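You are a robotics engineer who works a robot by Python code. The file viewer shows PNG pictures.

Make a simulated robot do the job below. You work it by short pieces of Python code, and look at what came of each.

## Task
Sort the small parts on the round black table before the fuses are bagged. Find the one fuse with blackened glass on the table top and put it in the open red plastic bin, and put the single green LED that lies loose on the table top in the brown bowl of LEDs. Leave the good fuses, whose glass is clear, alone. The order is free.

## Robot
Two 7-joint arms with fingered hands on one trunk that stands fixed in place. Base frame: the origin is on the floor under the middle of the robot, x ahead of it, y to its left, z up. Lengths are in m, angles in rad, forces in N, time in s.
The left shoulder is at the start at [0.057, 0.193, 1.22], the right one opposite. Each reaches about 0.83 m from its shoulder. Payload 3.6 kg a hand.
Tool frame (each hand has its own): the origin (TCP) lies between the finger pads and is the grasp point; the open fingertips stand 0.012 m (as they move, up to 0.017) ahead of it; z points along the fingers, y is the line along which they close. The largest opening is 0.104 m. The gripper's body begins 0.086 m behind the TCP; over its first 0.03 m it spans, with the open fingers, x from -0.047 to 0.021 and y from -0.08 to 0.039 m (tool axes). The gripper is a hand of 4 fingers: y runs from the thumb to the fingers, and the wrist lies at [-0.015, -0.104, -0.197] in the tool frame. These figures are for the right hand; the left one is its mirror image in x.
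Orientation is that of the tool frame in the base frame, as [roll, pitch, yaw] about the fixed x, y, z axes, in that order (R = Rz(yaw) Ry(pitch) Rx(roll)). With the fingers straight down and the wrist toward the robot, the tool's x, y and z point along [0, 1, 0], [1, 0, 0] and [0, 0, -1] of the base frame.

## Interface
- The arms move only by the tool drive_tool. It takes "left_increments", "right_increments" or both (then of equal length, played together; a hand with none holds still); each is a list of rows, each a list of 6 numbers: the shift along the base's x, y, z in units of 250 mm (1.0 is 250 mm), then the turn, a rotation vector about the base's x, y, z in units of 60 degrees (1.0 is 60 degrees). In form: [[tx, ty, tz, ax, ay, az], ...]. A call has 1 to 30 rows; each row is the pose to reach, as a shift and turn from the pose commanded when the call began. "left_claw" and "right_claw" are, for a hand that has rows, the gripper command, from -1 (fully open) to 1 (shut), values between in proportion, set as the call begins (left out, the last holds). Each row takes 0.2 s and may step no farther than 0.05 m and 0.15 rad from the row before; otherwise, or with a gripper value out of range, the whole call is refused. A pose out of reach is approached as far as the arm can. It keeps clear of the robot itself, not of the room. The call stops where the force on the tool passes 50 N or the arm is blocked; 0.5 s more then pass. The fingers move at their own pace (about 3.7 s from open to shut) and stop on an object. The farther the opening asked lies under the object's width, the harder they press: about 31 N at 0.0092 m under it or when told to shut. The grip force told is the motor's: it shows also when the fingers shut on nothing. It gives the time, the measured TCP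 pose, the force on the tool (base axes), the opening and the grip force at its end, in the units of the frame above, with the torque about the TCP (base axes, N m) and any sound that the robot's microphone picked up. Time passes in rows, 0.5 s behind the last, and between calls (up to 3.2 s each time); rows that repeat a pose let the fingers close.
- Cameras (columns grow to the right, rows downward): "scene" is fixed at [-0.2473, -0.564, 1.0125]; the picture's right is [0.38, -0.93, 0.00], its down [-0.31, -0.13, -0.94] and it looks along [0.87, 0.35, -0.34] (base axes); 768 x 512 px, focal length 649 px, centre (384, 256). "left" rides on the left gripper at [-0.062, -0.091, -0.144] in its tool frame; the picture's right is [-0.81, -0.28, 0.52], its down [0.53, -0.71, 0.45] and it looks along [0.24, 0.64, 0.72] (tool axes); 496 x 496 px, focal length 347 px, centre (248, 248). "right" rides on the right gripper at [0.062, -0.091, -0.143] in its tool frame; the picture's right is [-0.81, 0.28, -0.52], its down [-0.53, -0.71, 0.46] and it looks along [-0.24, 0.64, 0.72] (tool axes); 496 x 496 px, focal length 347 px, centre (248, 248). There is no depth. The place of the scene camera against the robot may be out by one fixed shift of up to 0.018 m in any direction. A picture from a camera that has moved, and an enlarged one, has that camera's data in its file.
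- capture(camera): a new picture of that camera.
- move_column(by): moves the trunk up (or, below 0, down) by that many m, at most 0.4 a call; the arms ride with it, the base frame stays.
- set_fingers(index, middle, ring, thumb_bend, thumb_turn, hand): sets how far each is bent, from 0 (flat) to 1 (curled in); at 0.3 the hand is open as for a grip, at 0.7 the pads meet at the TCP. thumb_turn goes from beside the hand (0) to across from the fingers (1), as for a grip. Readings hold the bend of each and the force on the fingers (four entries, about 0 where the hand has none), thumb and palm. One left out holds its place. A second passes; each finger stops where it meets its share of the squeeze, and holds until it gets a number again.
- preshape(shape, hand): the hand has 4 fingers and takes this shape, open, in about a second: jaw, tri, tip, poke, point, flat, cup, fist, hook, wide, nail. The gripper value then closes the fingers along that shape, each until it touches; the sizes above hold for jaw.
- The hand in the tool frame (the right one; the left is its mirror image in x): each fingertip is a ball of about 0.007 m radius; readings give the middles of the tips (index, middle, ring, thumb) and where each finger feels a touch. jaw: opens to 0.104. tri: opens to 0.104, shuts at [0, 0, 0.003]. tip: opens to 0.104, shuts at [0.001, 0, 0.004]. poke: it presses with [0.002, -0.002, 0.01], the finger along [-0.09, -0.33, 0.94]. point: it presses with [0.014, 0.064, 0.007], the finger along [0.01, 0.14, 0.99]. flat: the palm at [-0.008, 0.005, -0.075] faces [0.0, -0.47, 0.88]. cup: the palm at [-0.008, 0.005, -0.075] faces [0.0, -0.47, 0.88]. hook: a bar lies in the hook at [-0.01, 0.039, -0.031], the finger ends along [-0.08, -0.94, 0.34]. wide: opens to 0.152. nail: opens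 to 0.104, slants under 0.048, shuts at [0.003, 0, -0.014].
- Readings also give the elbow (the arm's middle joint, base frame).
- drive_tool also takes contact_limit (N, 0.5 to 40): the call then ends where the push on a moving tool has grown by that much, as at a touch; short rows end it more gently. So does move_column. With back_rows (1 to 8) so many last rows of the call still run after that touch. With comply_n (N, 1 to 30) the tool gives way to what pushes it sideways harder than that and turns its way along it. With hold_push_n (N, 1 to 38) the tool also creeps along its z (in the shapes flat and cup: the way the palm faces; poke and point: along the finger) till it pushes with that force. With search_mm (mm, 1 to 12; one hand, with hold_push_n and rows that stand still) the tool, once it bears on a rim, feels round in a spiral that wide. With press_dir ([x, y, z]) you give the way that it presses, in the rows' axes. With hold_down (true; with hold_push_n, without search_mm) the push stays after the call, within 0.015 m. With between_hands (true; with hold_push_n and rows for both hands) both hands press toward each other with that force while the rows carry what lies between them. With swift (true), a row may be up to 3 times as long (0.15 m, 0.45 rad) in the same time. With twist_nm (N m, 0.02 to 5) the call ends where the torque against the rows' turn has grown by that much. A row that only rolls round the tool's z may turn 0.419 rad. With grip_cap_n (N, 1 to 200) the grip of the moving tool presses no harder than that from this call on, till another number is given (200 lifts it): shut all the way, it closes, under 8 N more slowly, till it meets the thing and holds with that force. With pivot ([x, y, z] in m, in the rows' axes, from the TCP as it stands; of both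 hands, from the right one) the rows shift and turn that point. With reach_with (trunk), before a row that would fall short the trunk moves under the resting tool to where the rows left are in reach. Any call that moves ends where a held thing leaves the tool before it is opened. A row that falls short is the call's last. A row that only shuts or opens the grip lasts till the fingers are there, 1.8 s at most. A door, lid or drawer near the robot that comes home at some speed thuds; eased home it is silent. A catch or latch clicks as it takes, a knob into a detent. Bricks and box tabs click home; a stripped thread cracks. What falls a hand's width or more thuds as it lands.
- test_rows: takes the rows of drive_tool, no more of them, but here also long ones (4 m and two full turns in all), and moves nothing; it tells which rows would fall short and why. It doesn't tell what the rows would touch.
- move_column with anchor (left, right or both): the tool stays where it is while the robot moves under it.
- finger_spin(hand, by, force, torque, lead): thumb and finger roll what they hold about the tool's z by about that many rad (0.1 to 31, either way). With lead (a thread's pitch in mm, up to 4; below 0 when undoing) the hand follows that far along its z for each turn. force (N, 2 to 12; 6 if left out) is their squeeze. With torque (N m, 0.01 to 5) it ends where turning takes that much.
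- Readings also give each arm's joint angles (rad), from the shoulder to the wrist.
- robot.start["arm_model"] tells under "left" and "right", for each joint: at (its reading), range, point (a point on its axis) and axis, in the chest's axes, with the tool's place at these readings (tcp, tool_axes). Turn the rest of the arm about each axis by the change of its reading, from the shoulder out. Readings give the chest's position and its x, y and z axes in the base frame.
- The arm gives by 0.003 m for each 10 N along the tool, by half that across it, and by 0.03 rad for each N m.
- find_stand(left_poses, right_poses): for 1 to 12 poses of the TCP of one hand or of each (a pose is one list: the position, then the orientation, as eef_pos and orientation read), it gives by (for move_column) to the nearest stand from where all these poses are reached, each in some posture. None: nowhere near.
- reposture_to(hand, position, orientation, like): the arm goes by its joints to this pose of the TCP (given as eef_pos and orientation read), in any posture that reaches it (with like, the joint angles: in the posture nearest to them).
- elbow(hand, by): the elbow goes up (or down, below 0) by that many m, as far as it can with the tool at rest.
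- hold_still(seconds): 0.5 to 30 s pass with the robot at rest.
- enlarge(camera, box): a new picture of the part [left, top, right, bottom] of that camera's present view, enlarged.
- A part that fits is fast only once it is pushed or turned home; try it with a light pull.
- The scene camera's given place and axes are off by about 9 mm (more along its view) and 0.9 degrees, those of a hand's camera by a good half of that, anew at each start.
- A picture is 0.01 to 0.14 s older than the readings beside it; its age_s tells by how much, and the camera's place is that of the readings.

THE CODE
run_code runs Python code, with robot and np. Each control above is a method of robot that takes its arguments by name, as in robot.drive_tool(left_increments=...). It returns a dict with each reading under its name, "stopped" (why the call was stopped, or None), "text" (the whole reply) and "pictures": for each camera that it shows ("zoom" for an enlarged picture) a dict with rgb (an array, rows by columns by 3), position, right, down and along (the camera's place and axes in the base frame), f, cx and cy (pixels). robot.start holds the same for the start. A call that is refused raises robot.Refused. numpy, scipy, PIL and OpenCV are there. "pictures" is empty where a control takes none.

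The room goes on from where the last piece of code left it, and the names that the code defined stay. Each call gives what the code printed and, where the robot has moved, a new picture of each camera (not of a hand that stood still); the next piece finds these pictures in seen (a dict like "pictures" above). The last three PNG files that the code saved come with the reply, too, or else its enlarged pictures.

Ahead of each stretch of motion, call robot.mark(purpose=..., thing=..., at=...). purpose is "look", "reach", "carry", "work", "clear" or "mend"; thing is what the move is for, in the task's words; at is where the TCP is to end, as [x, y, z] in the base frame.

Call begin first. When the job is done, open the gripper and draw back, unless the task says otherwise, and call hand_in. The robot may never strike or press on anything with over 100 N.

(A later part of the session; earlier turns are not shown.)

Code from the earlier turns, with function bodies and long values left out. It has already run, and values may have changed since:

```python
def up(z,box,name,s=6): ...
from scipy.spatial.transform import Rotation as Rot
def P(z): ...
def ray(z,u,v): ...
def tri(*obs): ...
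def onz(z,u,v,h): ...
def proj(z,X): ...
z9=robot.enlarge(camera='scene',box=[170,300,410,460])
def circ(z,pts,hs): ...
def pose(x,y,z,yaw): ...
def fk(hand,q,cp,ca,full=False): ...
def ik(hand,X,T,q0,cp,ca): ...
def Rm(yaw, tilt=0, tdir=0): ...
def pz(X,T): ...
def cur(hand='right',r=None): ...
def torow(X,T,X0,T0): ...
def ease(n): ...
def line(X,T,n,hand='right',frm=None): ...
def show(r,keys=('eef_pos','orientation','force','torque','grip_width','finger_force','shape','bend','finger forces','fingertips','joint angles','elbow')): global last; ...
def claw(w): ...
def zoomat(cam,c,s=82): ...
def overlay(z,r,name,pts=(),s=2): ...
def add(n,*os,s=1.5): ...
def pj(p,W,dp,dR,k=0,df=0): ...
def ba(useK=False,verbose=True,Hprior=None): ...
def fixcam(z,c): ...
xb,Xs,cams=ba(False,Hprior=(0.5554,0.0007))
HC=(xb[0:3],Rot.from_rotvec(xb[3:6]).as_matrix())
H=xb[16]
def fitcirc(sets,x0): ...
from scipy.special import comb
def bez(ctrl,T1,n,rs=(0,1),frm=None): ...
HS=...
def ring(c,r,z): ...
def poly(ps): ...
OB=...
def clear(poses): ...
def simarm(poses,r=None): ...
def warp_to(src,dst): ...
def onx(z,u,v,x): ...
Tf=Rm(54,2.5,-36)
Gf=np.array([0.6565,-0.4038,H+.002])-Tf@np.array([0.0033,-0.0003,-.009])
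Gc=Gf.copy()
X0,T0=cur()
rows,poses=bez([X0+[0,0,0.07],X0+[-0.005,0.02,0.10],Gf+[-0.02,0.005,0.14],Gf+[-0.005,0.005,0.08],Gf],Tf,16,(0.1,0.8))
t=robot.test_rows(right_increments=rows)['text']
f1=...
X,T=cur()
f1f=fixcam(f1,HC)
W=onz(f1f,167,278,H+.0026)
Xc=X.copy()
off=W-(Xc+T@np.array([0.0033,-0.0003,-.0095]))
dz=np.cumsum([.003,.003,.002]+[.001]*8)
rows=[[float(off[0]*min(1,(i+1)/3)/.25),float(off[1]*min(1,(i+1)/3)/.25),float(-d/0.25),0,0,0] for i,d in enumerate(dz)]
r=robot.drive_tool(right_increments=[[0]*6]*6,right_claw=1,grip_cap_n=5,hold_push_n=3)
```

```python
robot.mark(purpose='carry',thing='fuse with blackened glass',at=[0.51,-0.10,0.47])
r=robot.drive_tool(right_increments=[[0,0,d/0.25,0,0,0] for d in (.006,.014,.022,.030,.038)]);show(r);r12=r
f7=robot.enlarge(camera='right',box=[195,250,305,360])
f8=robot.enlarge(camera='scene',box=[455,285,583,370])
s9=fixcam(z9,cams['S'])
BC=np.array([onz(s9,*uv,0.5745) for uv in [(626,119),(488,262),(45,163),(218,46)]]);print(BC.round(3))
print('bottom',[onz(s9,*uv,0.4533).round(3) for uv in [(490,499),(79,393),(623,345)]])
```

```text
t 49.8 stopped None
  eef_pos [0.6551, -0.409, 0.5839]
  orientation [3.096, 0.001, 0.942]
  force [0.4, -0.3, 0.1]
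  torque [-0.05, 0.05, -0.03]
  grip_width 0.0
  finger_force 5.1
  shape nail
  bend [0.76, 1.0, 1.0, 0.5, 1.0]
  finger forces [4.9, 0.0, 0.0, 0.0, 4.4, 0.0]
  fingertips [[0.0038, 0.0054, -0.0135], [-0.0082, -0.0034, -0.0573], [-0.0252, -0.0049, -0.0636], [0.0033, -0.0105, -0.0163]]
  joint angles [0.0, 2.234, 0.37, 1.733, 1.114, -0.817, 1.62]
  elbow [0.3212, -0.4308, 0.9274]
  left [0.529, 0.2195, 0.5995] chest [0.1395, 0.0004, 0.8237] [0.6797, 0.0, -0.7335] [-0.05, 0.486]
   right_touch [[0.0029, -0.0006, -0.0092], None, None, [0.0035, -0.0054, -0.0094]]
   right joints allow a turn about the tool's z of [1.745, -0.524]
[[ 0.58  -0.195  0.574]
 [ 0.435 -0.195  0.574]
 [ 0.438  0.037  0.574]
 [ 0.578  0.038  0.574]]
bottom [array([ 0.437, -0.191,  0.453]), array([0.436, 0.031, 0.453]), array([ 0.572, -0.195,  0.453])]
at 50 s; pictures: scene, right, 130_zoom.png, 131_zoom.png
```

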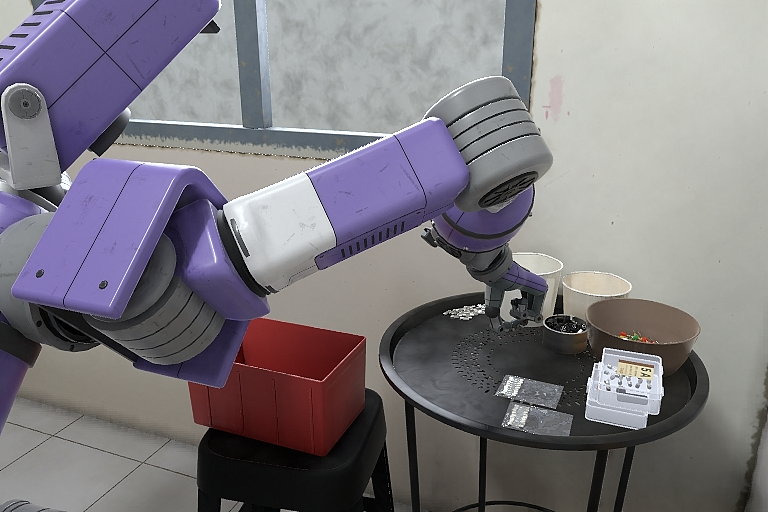

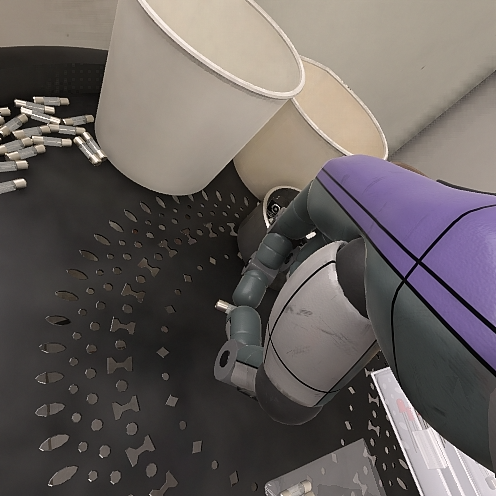

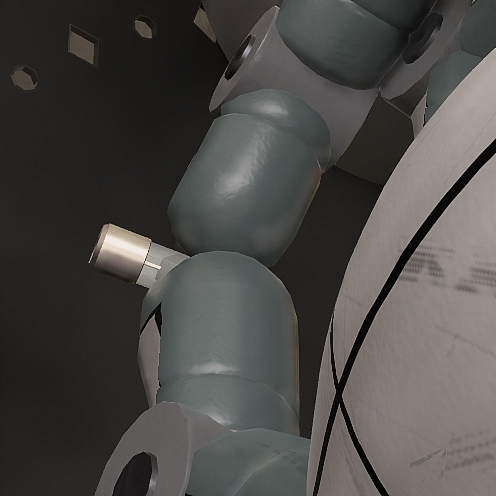

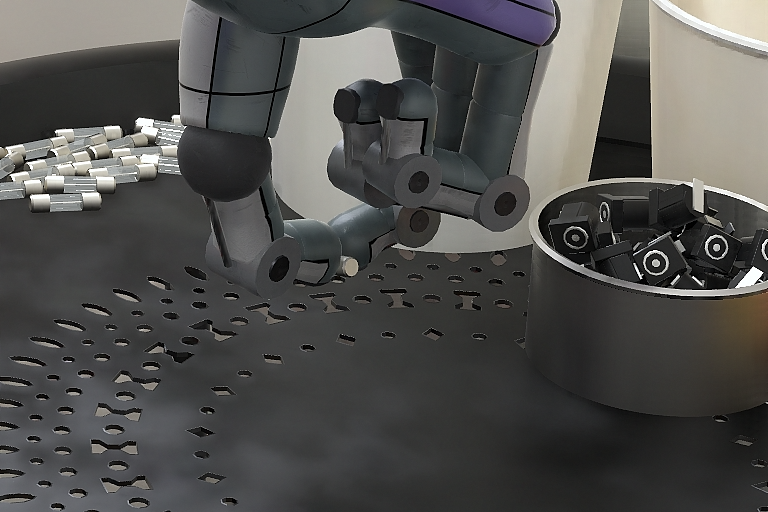

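```python
# fuller hand model
HS=[((.003,.012,-.014),.009),((.003,-.012,-.014),.009),((.003,.025,-.023),.011),((.003,.043,-.039),.011),((.003,.037,-.07),.012),((0,-.042,-.023),.013),((0,-.048,-.05),.018),((0,-.045,-.075),.022),
    ((-.01,-.01,-.043),.012),((-.028,-.012,-.043),.012),((-.028,.025,-.035),.012),((-.04,.025,-.07),.012),((.01,.025,-.09),.014),((-.035,.025,-.09),.014),((-.013,-.045,-.1),.036),((-.013,0,-.1),.036),
    ((-.015,-.05,-.125),.042),((-.015,-.071,-.153),.048),((.062,-.091,-.15),.025),((-.015,-.104,-.197),.062)]
inner=np.array([[.577,-.185,0],[.438,-.185,0],[.44,.03,0],[.576,.03,0]])
OB['bin']=np.vstack([poly(inner+[0,0,h]) for h in np.arange(.575,.45,-.015)])
X0,T0=cur();cands={}
for yaw,tl,td in [(54,0,0),(54,-15,-36),(40,-20,-50),(90,0,0),(90,-15,0),(120,-10,30),(135,0,0),(135,-15,45),(160,0,0),(160,-15,70)]:
    Tb=Rm(yaw,tl,td);best=None
    for x in np.arange(.47,.55,.005):
        for y in (-.11,-.095,-.08):
            E=np.array([x,y,.468]);c=min(np.linalg.norm(OB['bin']-(E+Tb@np.array(cc)),axis=1).min()-rad for cc,rad in HS)
            if best is None or c>best[0]+.0005: best=(c,E)
    E=best[1]
    rows,poses=bez([X0+[-0.02,0.03,0.06],[E[0]+.02,E[1]-.04,.65],[E[0],E[1],.66],[E[0],E[1],.62],[E[0],E[1],.58],E],Tb,24,(0,0.7))
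    cands[(yaw,tl)]=(rows,poses,E,Tb)
    print((yaw,tl),E.round(3),round(best[0],3),clear(poses)['bin'],robot.test_rows(right_increments=rows)['text'].split('right fingertips')[0])
```

```text
(54, 0) [ 0.53  -0.11   0.468] 0.001 (-0.001, 17, 3) every row is in reach

(54, -15) [ 0.505 -0.095  0.468] 0.008 (0.008, 22, 14) every row is in reach

(40, -20) [ 0.505 -0.08   0.468] 0.015 (0.015, 19, 12) every row is in reach

(90, 0) [ 0.525 -0.11   0.468] -0.001 (-0.002, 17, 3) every row is in reach

(90, -15) [ 0.5   -0.11   0.468] 0.008 (0.008, 22, 14) every row is in reach

(120, -10) [ 0.5   -0.11   0.468] 0.009 (0.009, 21, 14) every row is in reach

(135, 0) [ 0.51  -0.08   0.468] 0.008 (0.008, 23, 16) every row is in reach

(135, -15) [ 0.49  -0.11   0.468] 0.01 (0.01, 18, 6) every row is in reach

(160, 0) [ 0.49  -0.08   0.468] 0.009 (0.009, 23, 17) every row is in reach

(160, -15) [ 0.49  -0.095  0.468] 0.022 (0.021, 20, 7) every row is in reach
at 55 s; pictures: scene
```

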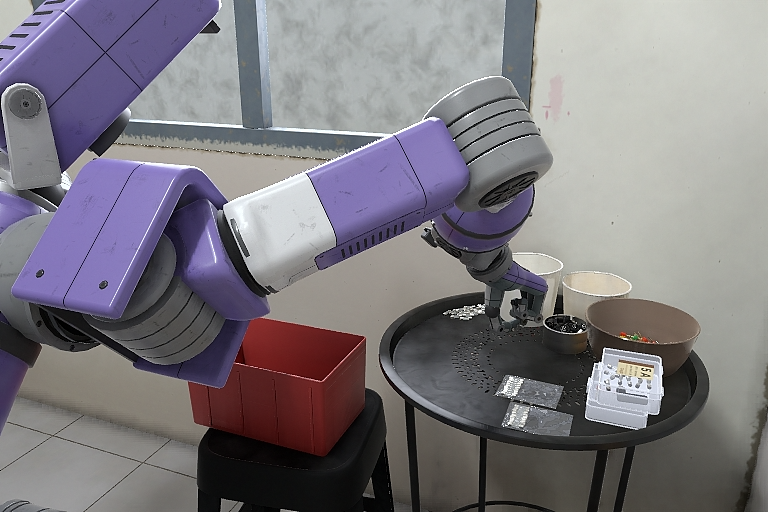

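```python
for yaw,tl in [(25,-15),(15,-15),(5,-15),(20,-20),(160,-15),(170,-12)]:
    Tb=Rm(yaw,tl,yaw-90);best=None
    for x in np.arange(.47,.55,.0025):
        for y in (-.11,-.10,-.09,-.08):
            E=np.array([x,y,.470]);c=min(np.linalg.norm(OB['bin']-(E+Tb@np.array(cc)),axis=1).min()-rad for cc,rad in HS)
            if best is None or c>best[0]+.0005: best=(c,E)
    E=best[1]
    rows,poses=bez([X0+[-0.02,0.03,0.06],[E[0]+.02,E[1]-.04,.65],[E[0],E[1],.66],[E[0],E[1],.66],[E[0],E[1],.62],[E[0],E[1],.58],E],Tb,24,(0,0.65))
    cands[(yaw,tl)]=(rows,poses,E,Tb)
    print((yaw,tl),E.round(3),round(best[0],3),clear(poses),robot.test_rows(right_increments=rows)['text'].split('right fingertips')[0])
    print(simarm(poses)[[0,6,9,12,15,18,23]].round(2))
```

```text
(25, -15) [ 0.515 -0.09   0.47 ] 0.019 {'bowl': (0.052, 0, 11), 'tin': (0.027, 0, 2), 'cup': (0.05, 0, 4), 'cup2': (0.059, 0, 3), 'box': (0.095, 0, 11), 'rim': (0.065, 9, 1), 'bin': (0.019, 20, 12)} right hand would fall short: row 17, 18, 19, 20, 21, 22, 23, 24 (row 17: joint 2, 6 at its end (1 is at the shoulder); short by 0.027 m and 0.035 rad; another posture of the arm reaches the last pose; with reach_with the robot looks for a place from which the rows are in reach)

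[[ 0.    2.23  0.37  1.73  1.12 -0.82  1.61  0.32 -0.43  0.93  0.55 -0.35  0.78  0.  ]
 [ 0.11  2.34  0.45  1.92  1.32 -1.05  1.81  0.32 -0.41  0.96  0.54 -0.27  0.83  0.  ]
 [ 0.12  2.48  0.57  2.03  1.53 -1.18  2.05  0.34 -0.37  0.99  0.52 -0.19  0.85  0.  ]
 [-0.06  2.55  0.93  2.06  1.67 -1.44  2.35  0.37 -0.35  0.97  0.5  -0.11  0.86  0.  ]
 [-0.72  2.55  1.57  2.09  1.4  -1.89  2.59  0.43 -0.34  0.82  0.48 -0.06  0.82  0.  ]
 [-0.95  2.55  1.57  2.07  1.17 -1.86  2.58  0.42 -0.34  0.75  0.48 -0.06  0.74  0.01]
 [-1.1   2.55  1.57  2.02  1.   -1.81  2.54  0.41 -0.34  0.71  0.48 -0.06  0.69  0.01]]
(15, -15) [ 0.518 -0.09   0.47 ] 0.024 {'bowl': (0.052, 0, 11), 'tin': (0.027, 0, 2), 'cup': (0.05, 0, 4), 'cup2': (0.059, 0, 3), 'box': (0.095, 0, 11), 'rim': (0.065, 9, 1), 'bin': (0.023, 21, 12)} right hand would fall short: row 15, 16, 17, 18, 19, 20, 21, 22, 23, 24 (row 15: joint 2 at its end (1 is at the shoulder); short by 0.008 m and 0.0 rad; another posture of the arm reaches the last pose; with reach_with the robot looks for a place from which the rows are in reach)

[[ 0.    2.23  0.37  1.73  1.12 -0.82  1.62  0.32 -0.43  0.93  0.55 -0.35  0.78  0.  ]
 [ 0.1   2.35  0.45  1.91  1.33 -1.08  1.86  0.32 -0.41  0.96  0.54 -0.27  0.83  0.  ]
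 [ 0.11  2.5   0.58  2.    1.56 -1.22  2.14  0.34 -0.36  0.99  0.52 -0.19  0.85  0.  ]
 [-0.12  2.55  1.    2.02  1.69 -1.53  2.48  0.38 -0.35  0.96  0.51 -0.1   0.86  0.  ]
 [-0.72  2.55  1.57  2.06  1.45 -1.9   2.74  0.43 -0.34  0.82  0.49 -0.06  0.82  0.01]
 [-0.94  2.55  1.57  2.04  1.22 -1.86  2.73  0.42 -0.34  0.76  0.49 -0.06  0.74  0.01]
 [-1.09  2.55  1.57  1.99  1.06 -1.81  2.7   0.41 -0.34  0.72  0.49 -0.06  0.69  0.01]]
(5, -15) [ 0.52 -0.09  0.47] 0.029 {'bowl': (0.052, 0, 11), 'tin': (0.027, 0, 2), 'cup': (0.05, 0, 4), 'cup2': (0.059, 0, 3), 'box': (0.095, 0, 11), 'rim': (0.065, 9, 1), 'bin': (0.029, 20, 12)} right hand would fall short: row 15, 16, 17, 18, 19, 20, 21, 22, 23, 24 (row 15: joint 2, 6 at its end (1 is at the shoulder); short by 0.019 m and 0.017 rad; another posture of the arm reaches the last pose; with reach_with the robot looks for a place from which the rows are in reach)

[[ 0.    2.24  0.37  1.73  1.12 -0.82  1.62  0.32 -0.43  0.93  0.55 -0.35  0.78  0.  ]
 [ 0.09  2.36  0.46  1.91  1.35 -1.1   1.91  0.33 -0.4   0.96  0.54 -0.27  0.83  0.  ]
 [ 0.09  2.53  0.59  1.98  1.59 -1.25  2.21  0.35 -0.36  0.99  0.53 -0.18  0.85  0.  ]
 [-0.18  2.55  1.06  1.98  1.71 -1.61  2.61  0.39 -0.35  0.94  0.52 -0.1   0.86  0.  ]
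 [-0.72  2.55  1.57  2.03  1.5  -1.9   2.9   0.43 -0.34  0.82  0.5  -0.06  0.82  0.01]
 [-0.94  2.55  1.57  2.01  1.28 -1.86  2.88  0.42 -0.34  0.76  0.5  -0.06  0.74  0.01]
 [-1.08  2.55  1.57  1.97  1.13 -1.81  2.85  0.41 -0.34  0.72  0.49 -0.07  0.69  0.02]]
(20, -20) [ 0.512 -0.08   0.47 ] 0.022 {'bowl': (0.052, 0, 11), 'tin': (0.027, 0, 2), 'cup': (0.05, 0, 4), 'cup2': (0.059, 0, 3), 'box': (0.095, 0, 11), 'rim': (0.064, 9, 0), 'bin': (0.022, 22, 12)} right hand would fall short: row 20, 21, 22, 23, 24 (row 20: joint 2 at its end (1 is at the shoulder); short by 0.01 m and 0.0 rad; another posture of the arm reaches the last pose; with reach_with the robot looks for a place from which the rows are in reach)

[[ 0.    2.23  0.37  1.73  1.12 -0.82  1.61  0.32 -0.43  0.93  0.55 -0.35  0.78  0.  ]
 [ 0.11  2.34  0.45  1.91  1.36 -1.06  1.81  0.32 -0.41  0.96  0.54 -0.27  0.83  0.  ]
 [ 0.11  2.48  0.58  2.    1.59 -1.18  2.05  0.34 -0.37  0.99  0.52 -0.2   0.85  0.  ]
 [-0.04  2.55  0.91  2.03  1.75 -1.39  2.37  0.37 -0.35  0.97  0.51 -0.12  0.87  0.  ]
 [-0.7   2.55  1.56  2.06  1.48 -1.83  2.66  0.43 -0.34  0.82  0.49 -0.06  0.82  0.  ]
 [-0.93  2.55  1.57  2.04  1.25 -1.8   2.65  0.42 -0.34  0.76  0.49 -0.06  0.75  0.  ]
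 [-1.09  2.55  1.57  1.99  1.09 -1.75  2.62  0.41 -0.34  0.72  0.49 -0.06  0.69  0.01]]
(160, -15) [ 0.49 -0.1   0.47] 0.022 {'bowl': (0.052, 0, 11), 'tin': (0.027, 0, 2), 'cup': (0.048, 2, 3), 'cup2': (0.059, 0, 3), 'box': (0.095, 0, 11), 'rim': (0.062, 9, 0), 'bin': (0.021, 20, 7)} every row is in reach

[[ 0.01  2.23  0.37  1.73  1.12 -0.81  1.6   0.32 -0.43  0.93  0.55 -0.35  0.78  0.  ]
 [ 0.23  2.18  0.33  1.95  1.32 -0.72  1.03  0.28 -0.44  0.95  0.51 -0.32  0.83  0.  ]
 [ 0.25  2.19  0.44  2.07  1.62 -0.7   0.48  0.28 -0.44  0.96  0.5  -0.28  0.85  0.  ]
 [ 0.11  2.29  0.7   2.11  1.95 -0.78 -0.04  0.31 -0.42  0.96  0.5  -0.21  0.86  0.  ]
 [-0.05  2.46  0.76  2.15  1.91 -0.66 -0.08  0.36 -0.37  0.96  0.49 -0.15  0.82  0.  ]
 [-0.21  2.54  0.65  2.13  1.65 -0.48  0.08  0.39 -0.35  0.93  0.49 -0.15  0.74  0.  ]
 [-0.39  2.55  0.67  2.07  1.42 -0.45  0.22  0.41 -0.35  0.88  0.49 -0.15  0.69  0.  ]]
(170, -12) [ 0.492 -0.09   0.47 ] 0.026 {'bowl': (0.052, 0, 11), 'tin': (0.027, 0, 2), 'cup': (0.048, 2, 3), 'cup2': (0.059, 0, 3), 'box': (0.095, 0, 11), 'rim': (0.061, 9, 0), 'bin': (0.026, 19, 11)} every row is in reach

[[ 0.01  2.23  0.37  1.73  1.12 -0.81  1.6   0.32 -0.43  0.93  0.55 -0.35  0.78  0.  ]
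 [ 0.24  2.17  0.32  1.96  1.32 -0.68  0.98  0.28 -0.44  0.95  0.51 -0.33  0.82  0.  ]
 [ 0.24  2.16  0.45  2.06  1.67 -0.67  0.33  0.28 -0.44  0.95  0.5  -0.29  0.85  0.  ]
 [ 0.06  2.26  0.75  2.08  2.03 -0.77 -0.27  0.32 -0.42  0.95  0.5  -0.22  0.86  0.  ]
 [-0.11  2.43  0.81  2.11  2.02 -0.67 -0.35  0.37 -0.38  0.94  0.5  -0.15  0.82  0.  ]
 [-0.25  2.52  0.7   2.09  1.83 -0.48 -0.26  0.4  -0.36  0.91  0.5  -0.15  0.74  0.  ]
 [-0.41  2.55  0.69  2.03  1.64 -0.41 -0.16  0.41 -0.35  0.88  0.5  -0.15  0.68  0.  ]]
at 61 s; pictures: scene
```

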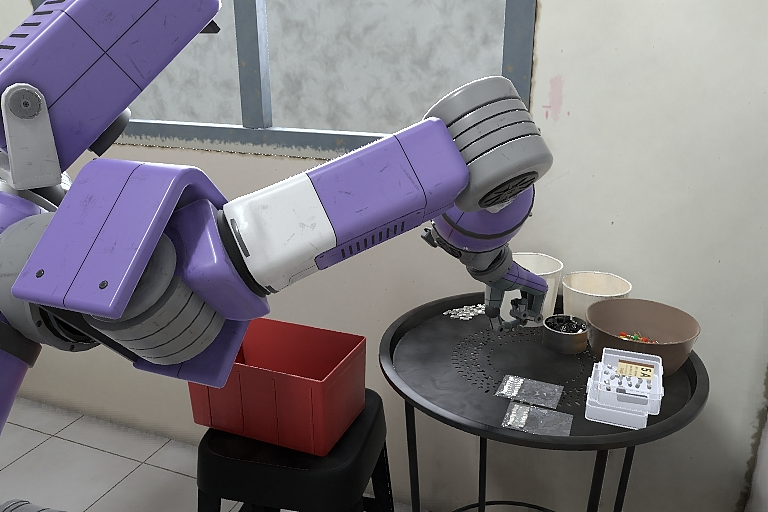

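```python
def bez2(ctrl,T1,rs=(0,1),vp=0.03,vr=0.135,ramp=3):
    X0,T0=cur();C=np.array([X0]+[np.array(c,float) for c in ctrl]);k=len(C)-1
    u=np.linspace(0,1,800);B=sum(comb(k,i)*(u**i*(1-u)**(k-i))[:,None]*C[i] for i in range(k+1))
    dl=np.linalg.norm(np.diff(B,axis=0),axis=1);L=np.r_[0,np.cumsum(dl)];L/=L[-1]
    rv=Rot.from_matrix(T1@T0.T).as_rotvec();a=np.clip((L-rs[0])/(rs[1]-rs[0]),0,1);a=a*a*(3-2*a)
    M=np.r_[0,np.cumsum(((dl/vp)**4+(np.diff(a)*np.linalg.norm(rv)/vr)**4)**.25)]
    n=int(np.ceil(M[-1]))+ramp;w=np.minimum(1,np.minimum(np.arange(1,n+1),np.arange(n,0,-1))/(ramp+1));m=np.cumsum(w)/w.sum()*M[-1]
    poses=[(np.array([np.interp(s,M,B[:,j]) for j in range(3)]),Rot.from_rotvec(rv*np.interp(s,M,a)).as_matrix()@T0) for s in m]
    return [torow(X,T,X0,T0) for X,T in poses],poses
E=np.array([0.493,-0.087,0.470]);Tb=Rm(168,-12,78)
rows,poses=bez2([X0+[-0.02,0.03,0.06],[E[0]+.02,E[1]-.04,.64],[E[0],E[1],.65],[E[0],E[1],.65],[E[0],E[1],.62],[E[0],E[1],.58],E],Tb,(0,0.72),vp=0.033)
print(len(rows),clear(poses));print(np.array([p[0] for p in poses]).round(3));print(robot.test_rows(right_increments=rows)['text'])
f9=robot.enlarge(camera='right',box=[195,250,305,360])
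```

```text
25 {'bowl': (0.057, 0, 10), 'tin': (0.033, 0, 2), 'cup': (0.05, 0, 3), 'cup2': (0.062, 0, 3), 'box': (0.099, 0, 10), 'rim': (0.057, 10, 0), 'bin': (0.024, 22, 11)}
[[ 0.652 -0.405  0.59 ]
 [ 0.646 -0.393  0.599]
 [ 0.636 -0.374  0.608]
 [ 0.624 -0.352  0.616]
 [ 0.615 -0.332  0.621]
 [ 0.606 -0.315  0.624]
 [ 0.598 -0.299  0.627]
 [ 0.59  -0.283  0.629]
 [ 0.583 -0.269  0.632]
 [ 0.575 -0.254  0.633]
 [ 0.568 -0.239  0.635]
 [ 0.561 -0.225  0.637]
 [ 0.553 -0.209  0.638]
 [ 0.545 -0.194  0.639]
 [ 0.537 -0.177  0.64 ]
 [ 0.528 -0.158  0.641]
 [ 0.517 -0.136  0.641]
 [ 0.504 -0.11   0.637]
 [ 0.495 -0.091  0.615]
 [ 0.493 -0.087  0.583]
 [ 0.493 -0.087  0.551]
 [ 0.493 -0.087  0.519]
 [ 0.493 -0.087  0.494]
 [ 0.493 -0.087  0.478]
 [ 0.493 -0.087  0.47 ]]
every row is in reach
right fingertips at the last pose, as now bent (base frame): [[0.49, -0.078, 0.483], [0.503, -0.08, 0.527], [0.52, -0.084, 0.534], [0.489, -0.093, 0.488]]
at 61 s; pictures: scene, 152_zoom.png
```

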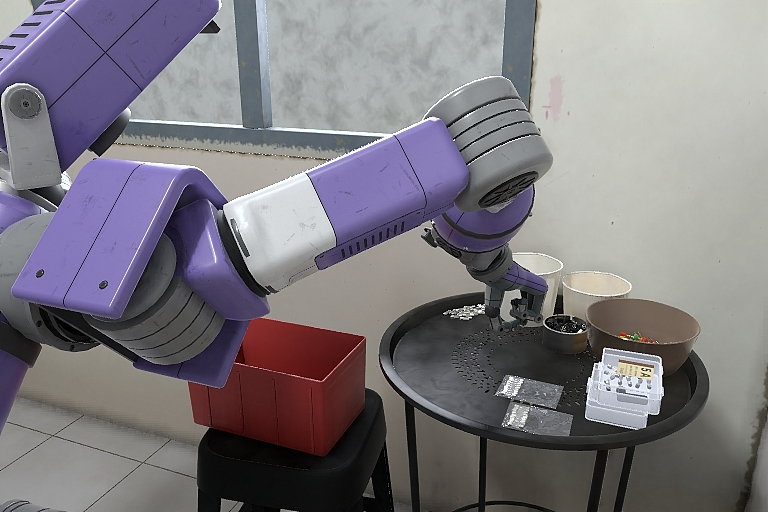

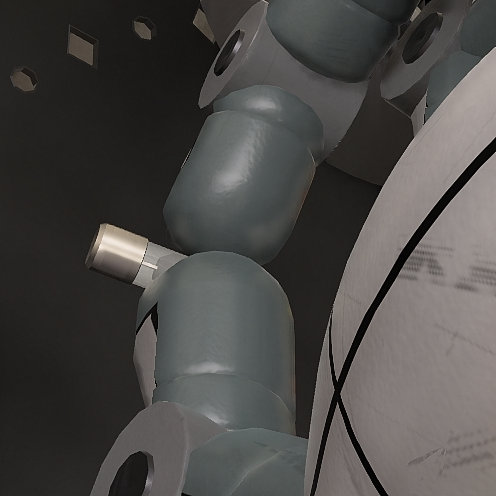

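```python
robot.mark(purpose='carry',thing='fuse with blackened glass',at=list(map(float,E)))
r=robot.drive_tool(right_increments=rows);show(r);r13=r
g1=robot.enlarge(camera='right',box=[170,230,320,380])
g2=robot.enlarge(camera='scene',box=[170,260,470,460])
```

```text
t 66.7 stopped None
  eef_pos [0.4938, -0.0876, 0.4699]
  orientation [-2.936, -0.001, 2.928]
  force [0.5, -0.2, -0.6]
  torque [0.0, 0.0, 0.03]
  grip_width 0.0
  finger_force 4.9
  shape nail
  bend [0.76, 1.0, 1.0, 0.5, 1.0]
  finger forces [4.4, 0.1, 0.0, 0.1, 4.1, 0.0]
  fingertips [[0.0041, 0.0044, -0.0135], [-0.0082, -0.0034, -0.0573], [-0.0252, -0.0049, -0.0636], [0.0035, -0.0099, -0.015]]
  joint angles [-0.581, 2.419, 0.93, 2.039, 1.473, -0.604, -0.073]
  elbow [0.4066, -0.3794, 0.8349]
  left [0.5292, 0.2196, 0.5995] chest [0.1399, 0.0005, 0.8232] [0.6793, -0.0001, -0.7338] [-0.05, 0.486]
   right_touch [[0.003, -0.0005, -0.0091], None, None, [0.0032, -0.0053, -0.01]]
   right joints allow a turn about the tool's z of [1.396, -0.873]
at 67 s; pictures: scene, right, 155_zoom.png, 156_zoom.png
```

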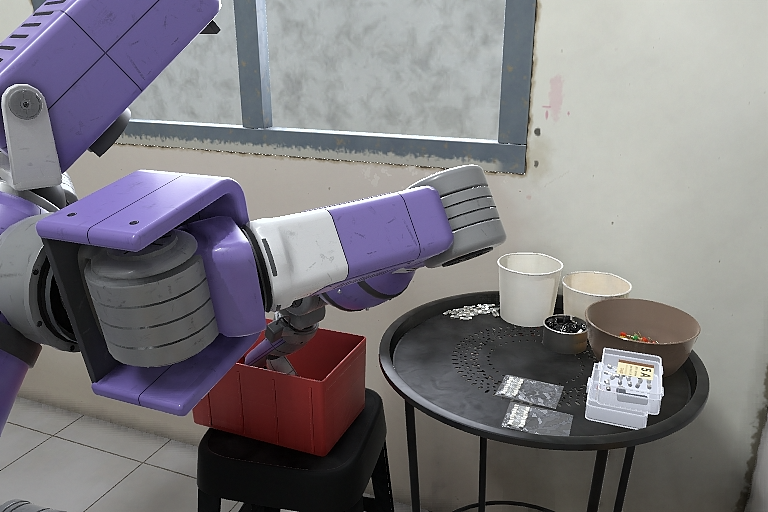

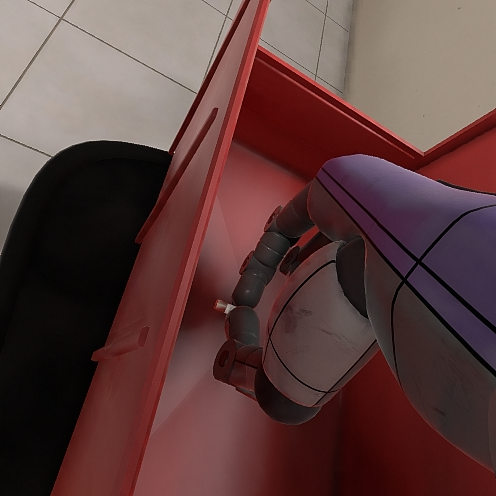

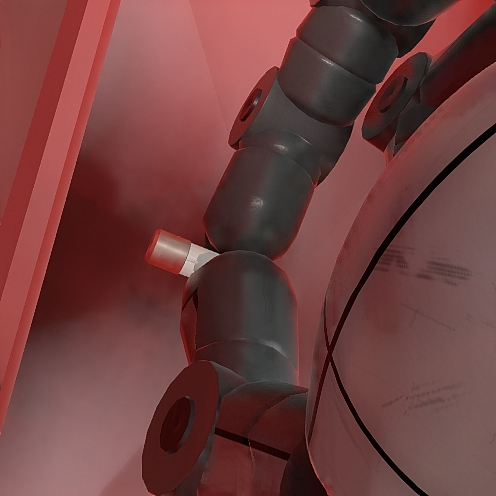

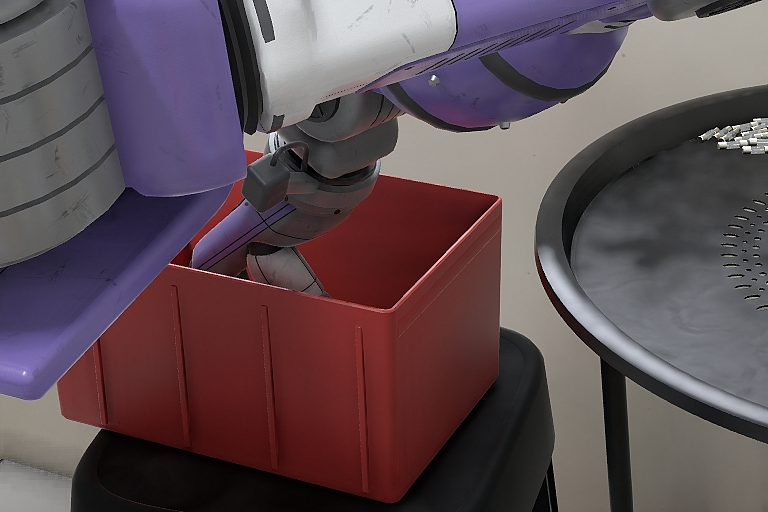

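```python
robot.mark(purpose='clear',thing='fuse with blackened glass',at=[0.494,-0.088,0.47])
r=robot.drive_tool(right_increments=[[0]*6]*2,right_claw=claw(0.028));show(r);r14=r
g3=robot.enlarge(camera='right',box=[130,180,370,420])
```

```text
t 68.1 stopped None
  eef_pos [0.4938, -0.0878, 0.4704]
  orientation [-2.936, -0.001, 2.928]
  force [-0.6, 0.0, -1.1]
  torque [0.01, 0.02, 0.03]
  grip_width 0.028
  finger_force 0.0
  shape nail
  bend [0.71, 0.93, 0.95, 0.5, 1.0]
  finger forces [0.0, 0.1, 0.0, 0.1, 0.0, 0.0]
  fingertips [[0.0017, 0.0208, -0.0142], [-0.0089, -0.005, -0.0473], [-0.0258, -0.0072, -0.0552], [0.0021, -0.0224, -0.0147]]
  joint angles [-0.579, 2.417, 0.93, 2.039, 1.473, -0.604, -0.072]
  elbow [0.4047, -0.3802, 0.8352]
  left [0.529, 0.2196, 0.6] chest [0.1396, 0.0004, 0.8232] [0.6796, 0.0, -0.7336] [-0.05, 0.486]
   left_mean force [-0.09, 0.07, 0.07]
   right_mean force [0.12, 0.14, 0.1]
   right joints allow a turn about the tool's z of [1.396, -0.873]
at 68 s; pictures: scene, right, 159_zoom.png
```

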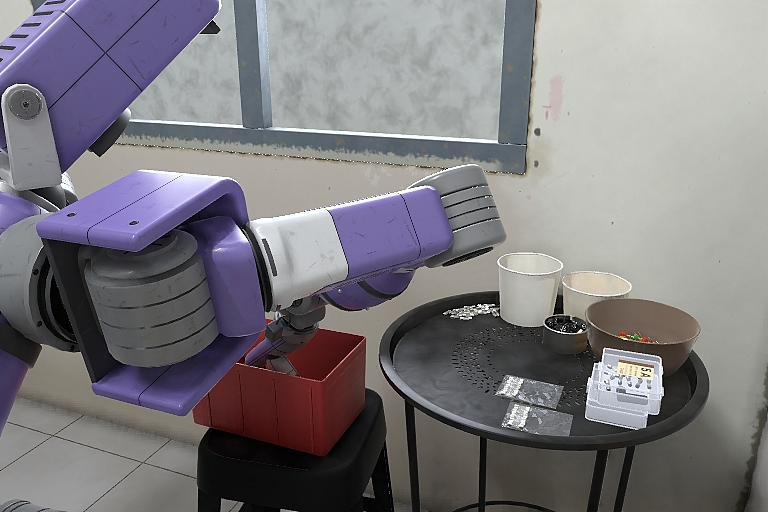

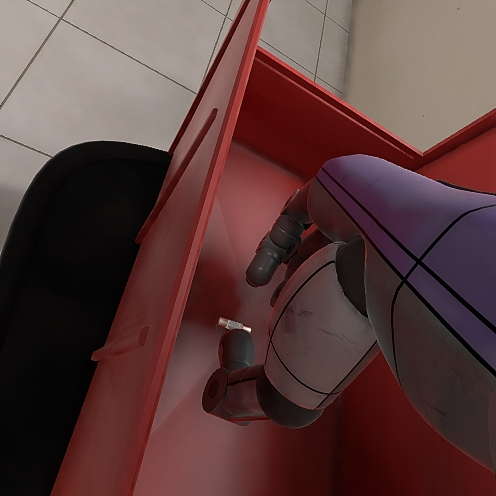

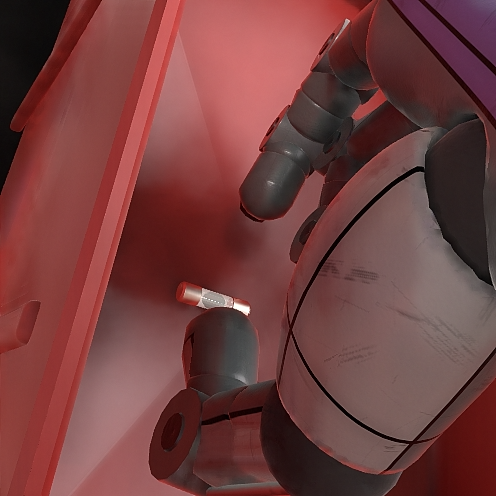

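```python
X0,T0=cur();U=X0+[0.003,0,0.22]
rows=line(U,None,11);t=robot.test_rows(right_increments=rows)['text'];print(t)
if t.startswith('every row'):
    robot.mark(purpose='clear',thing='red plastic bin',at=list(map(float,U)))
    r=robot.drive_tool(right_increments=rows,right_claw=-1);show(r)
    Rz=robot.capture(camera='right')['pictures']['right']
    h1=zoomat('right',proj(fixcam(Rz,HC),[0.49,-0.085,0.458]),160)
    h2=robot.enlarge(camera='scene',box=[370,230,720,463])
```

```text
every row is in reach
right fingertips at the last pose, as now bent (base frame): [[0.499, -0.063, 0.7], [0.506, -0.083, 0.739], [0.522, -0.087, 0.747], [0.491, -0.104, 0.71]]
t 70.8 stopped None
  eef_pos [0.4958, -0.0858, 0.6901]
  orientation [-2.936, 0.001, 2.928]
  force [0.0, 0.2, 0.3]
  torque [-0.02, 0.0, 0.0]
  grip_width 0.0991
  finger_force 0.2
  shape nail
  bend [0.3, 0.93, 0.95, 0.33, 0.97]
  finger forces [0.0, 0.0, 0.0, 0.1, 0.0, 0.0]
  fingertips [[0.0002, 0.0575, 0.0022], [-0.0089, -0.0031, -0.0472], [-0.0258, -0.0072, -0.0552], [-0.0006, -0.0583, 0.002]]
  joint angles [-0.164, 2.325, 1.197, 2.066, 2.049, -1.021, -0.239]
  elbow [0.3529, -0.4027, 0.9294]
  left [0.529, 0.2196, 0.6] chest [0.1419, 0.0008, 0.8248] [0.6795, 0.0, -0.7337] [-0.05, 0.486]
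   right joints allow a turn about the tool's z of [1.396, -1.047]
at 71 s; pictures: scene, right, 164_zoom.png, 165_zoom.png
```

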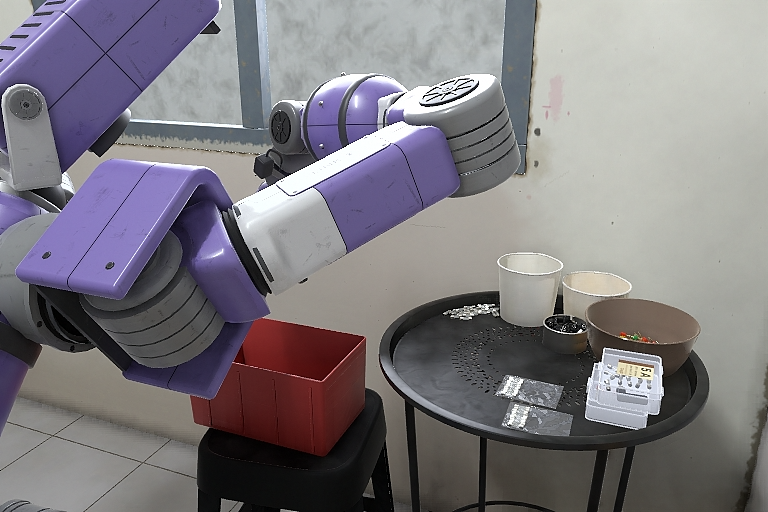

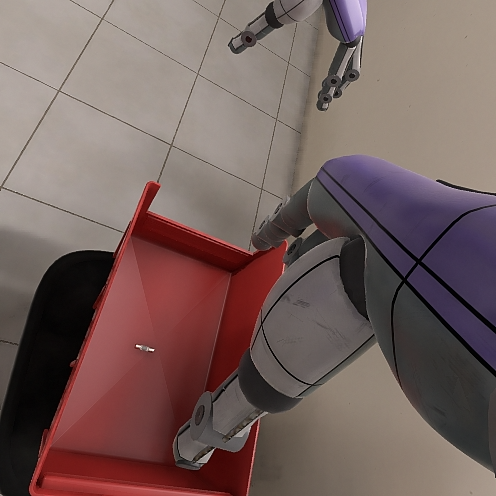

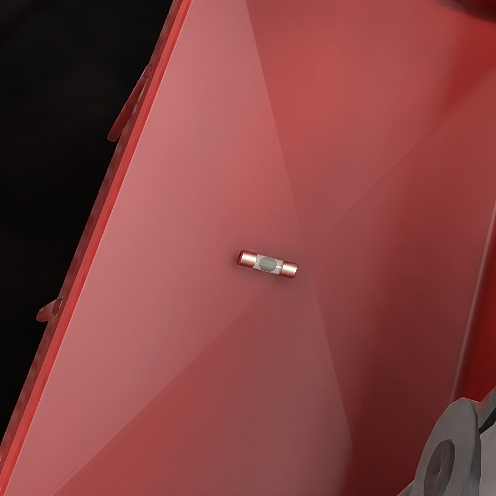

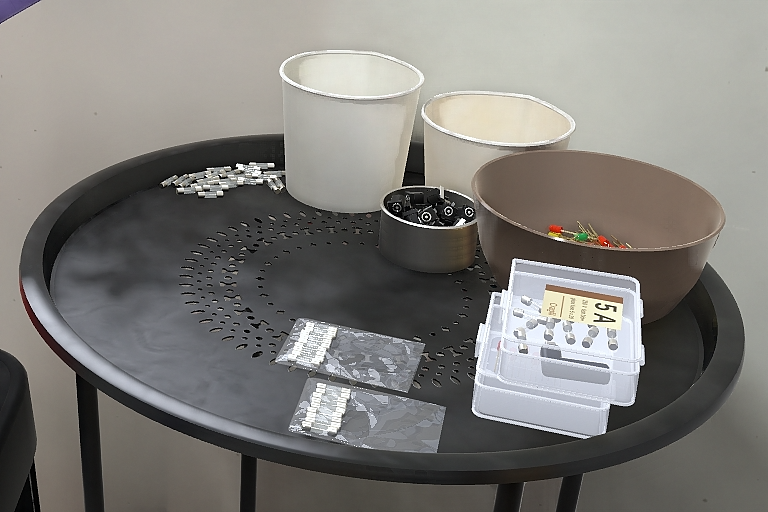

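Request:
hand_in()

```text
Handed in.
```

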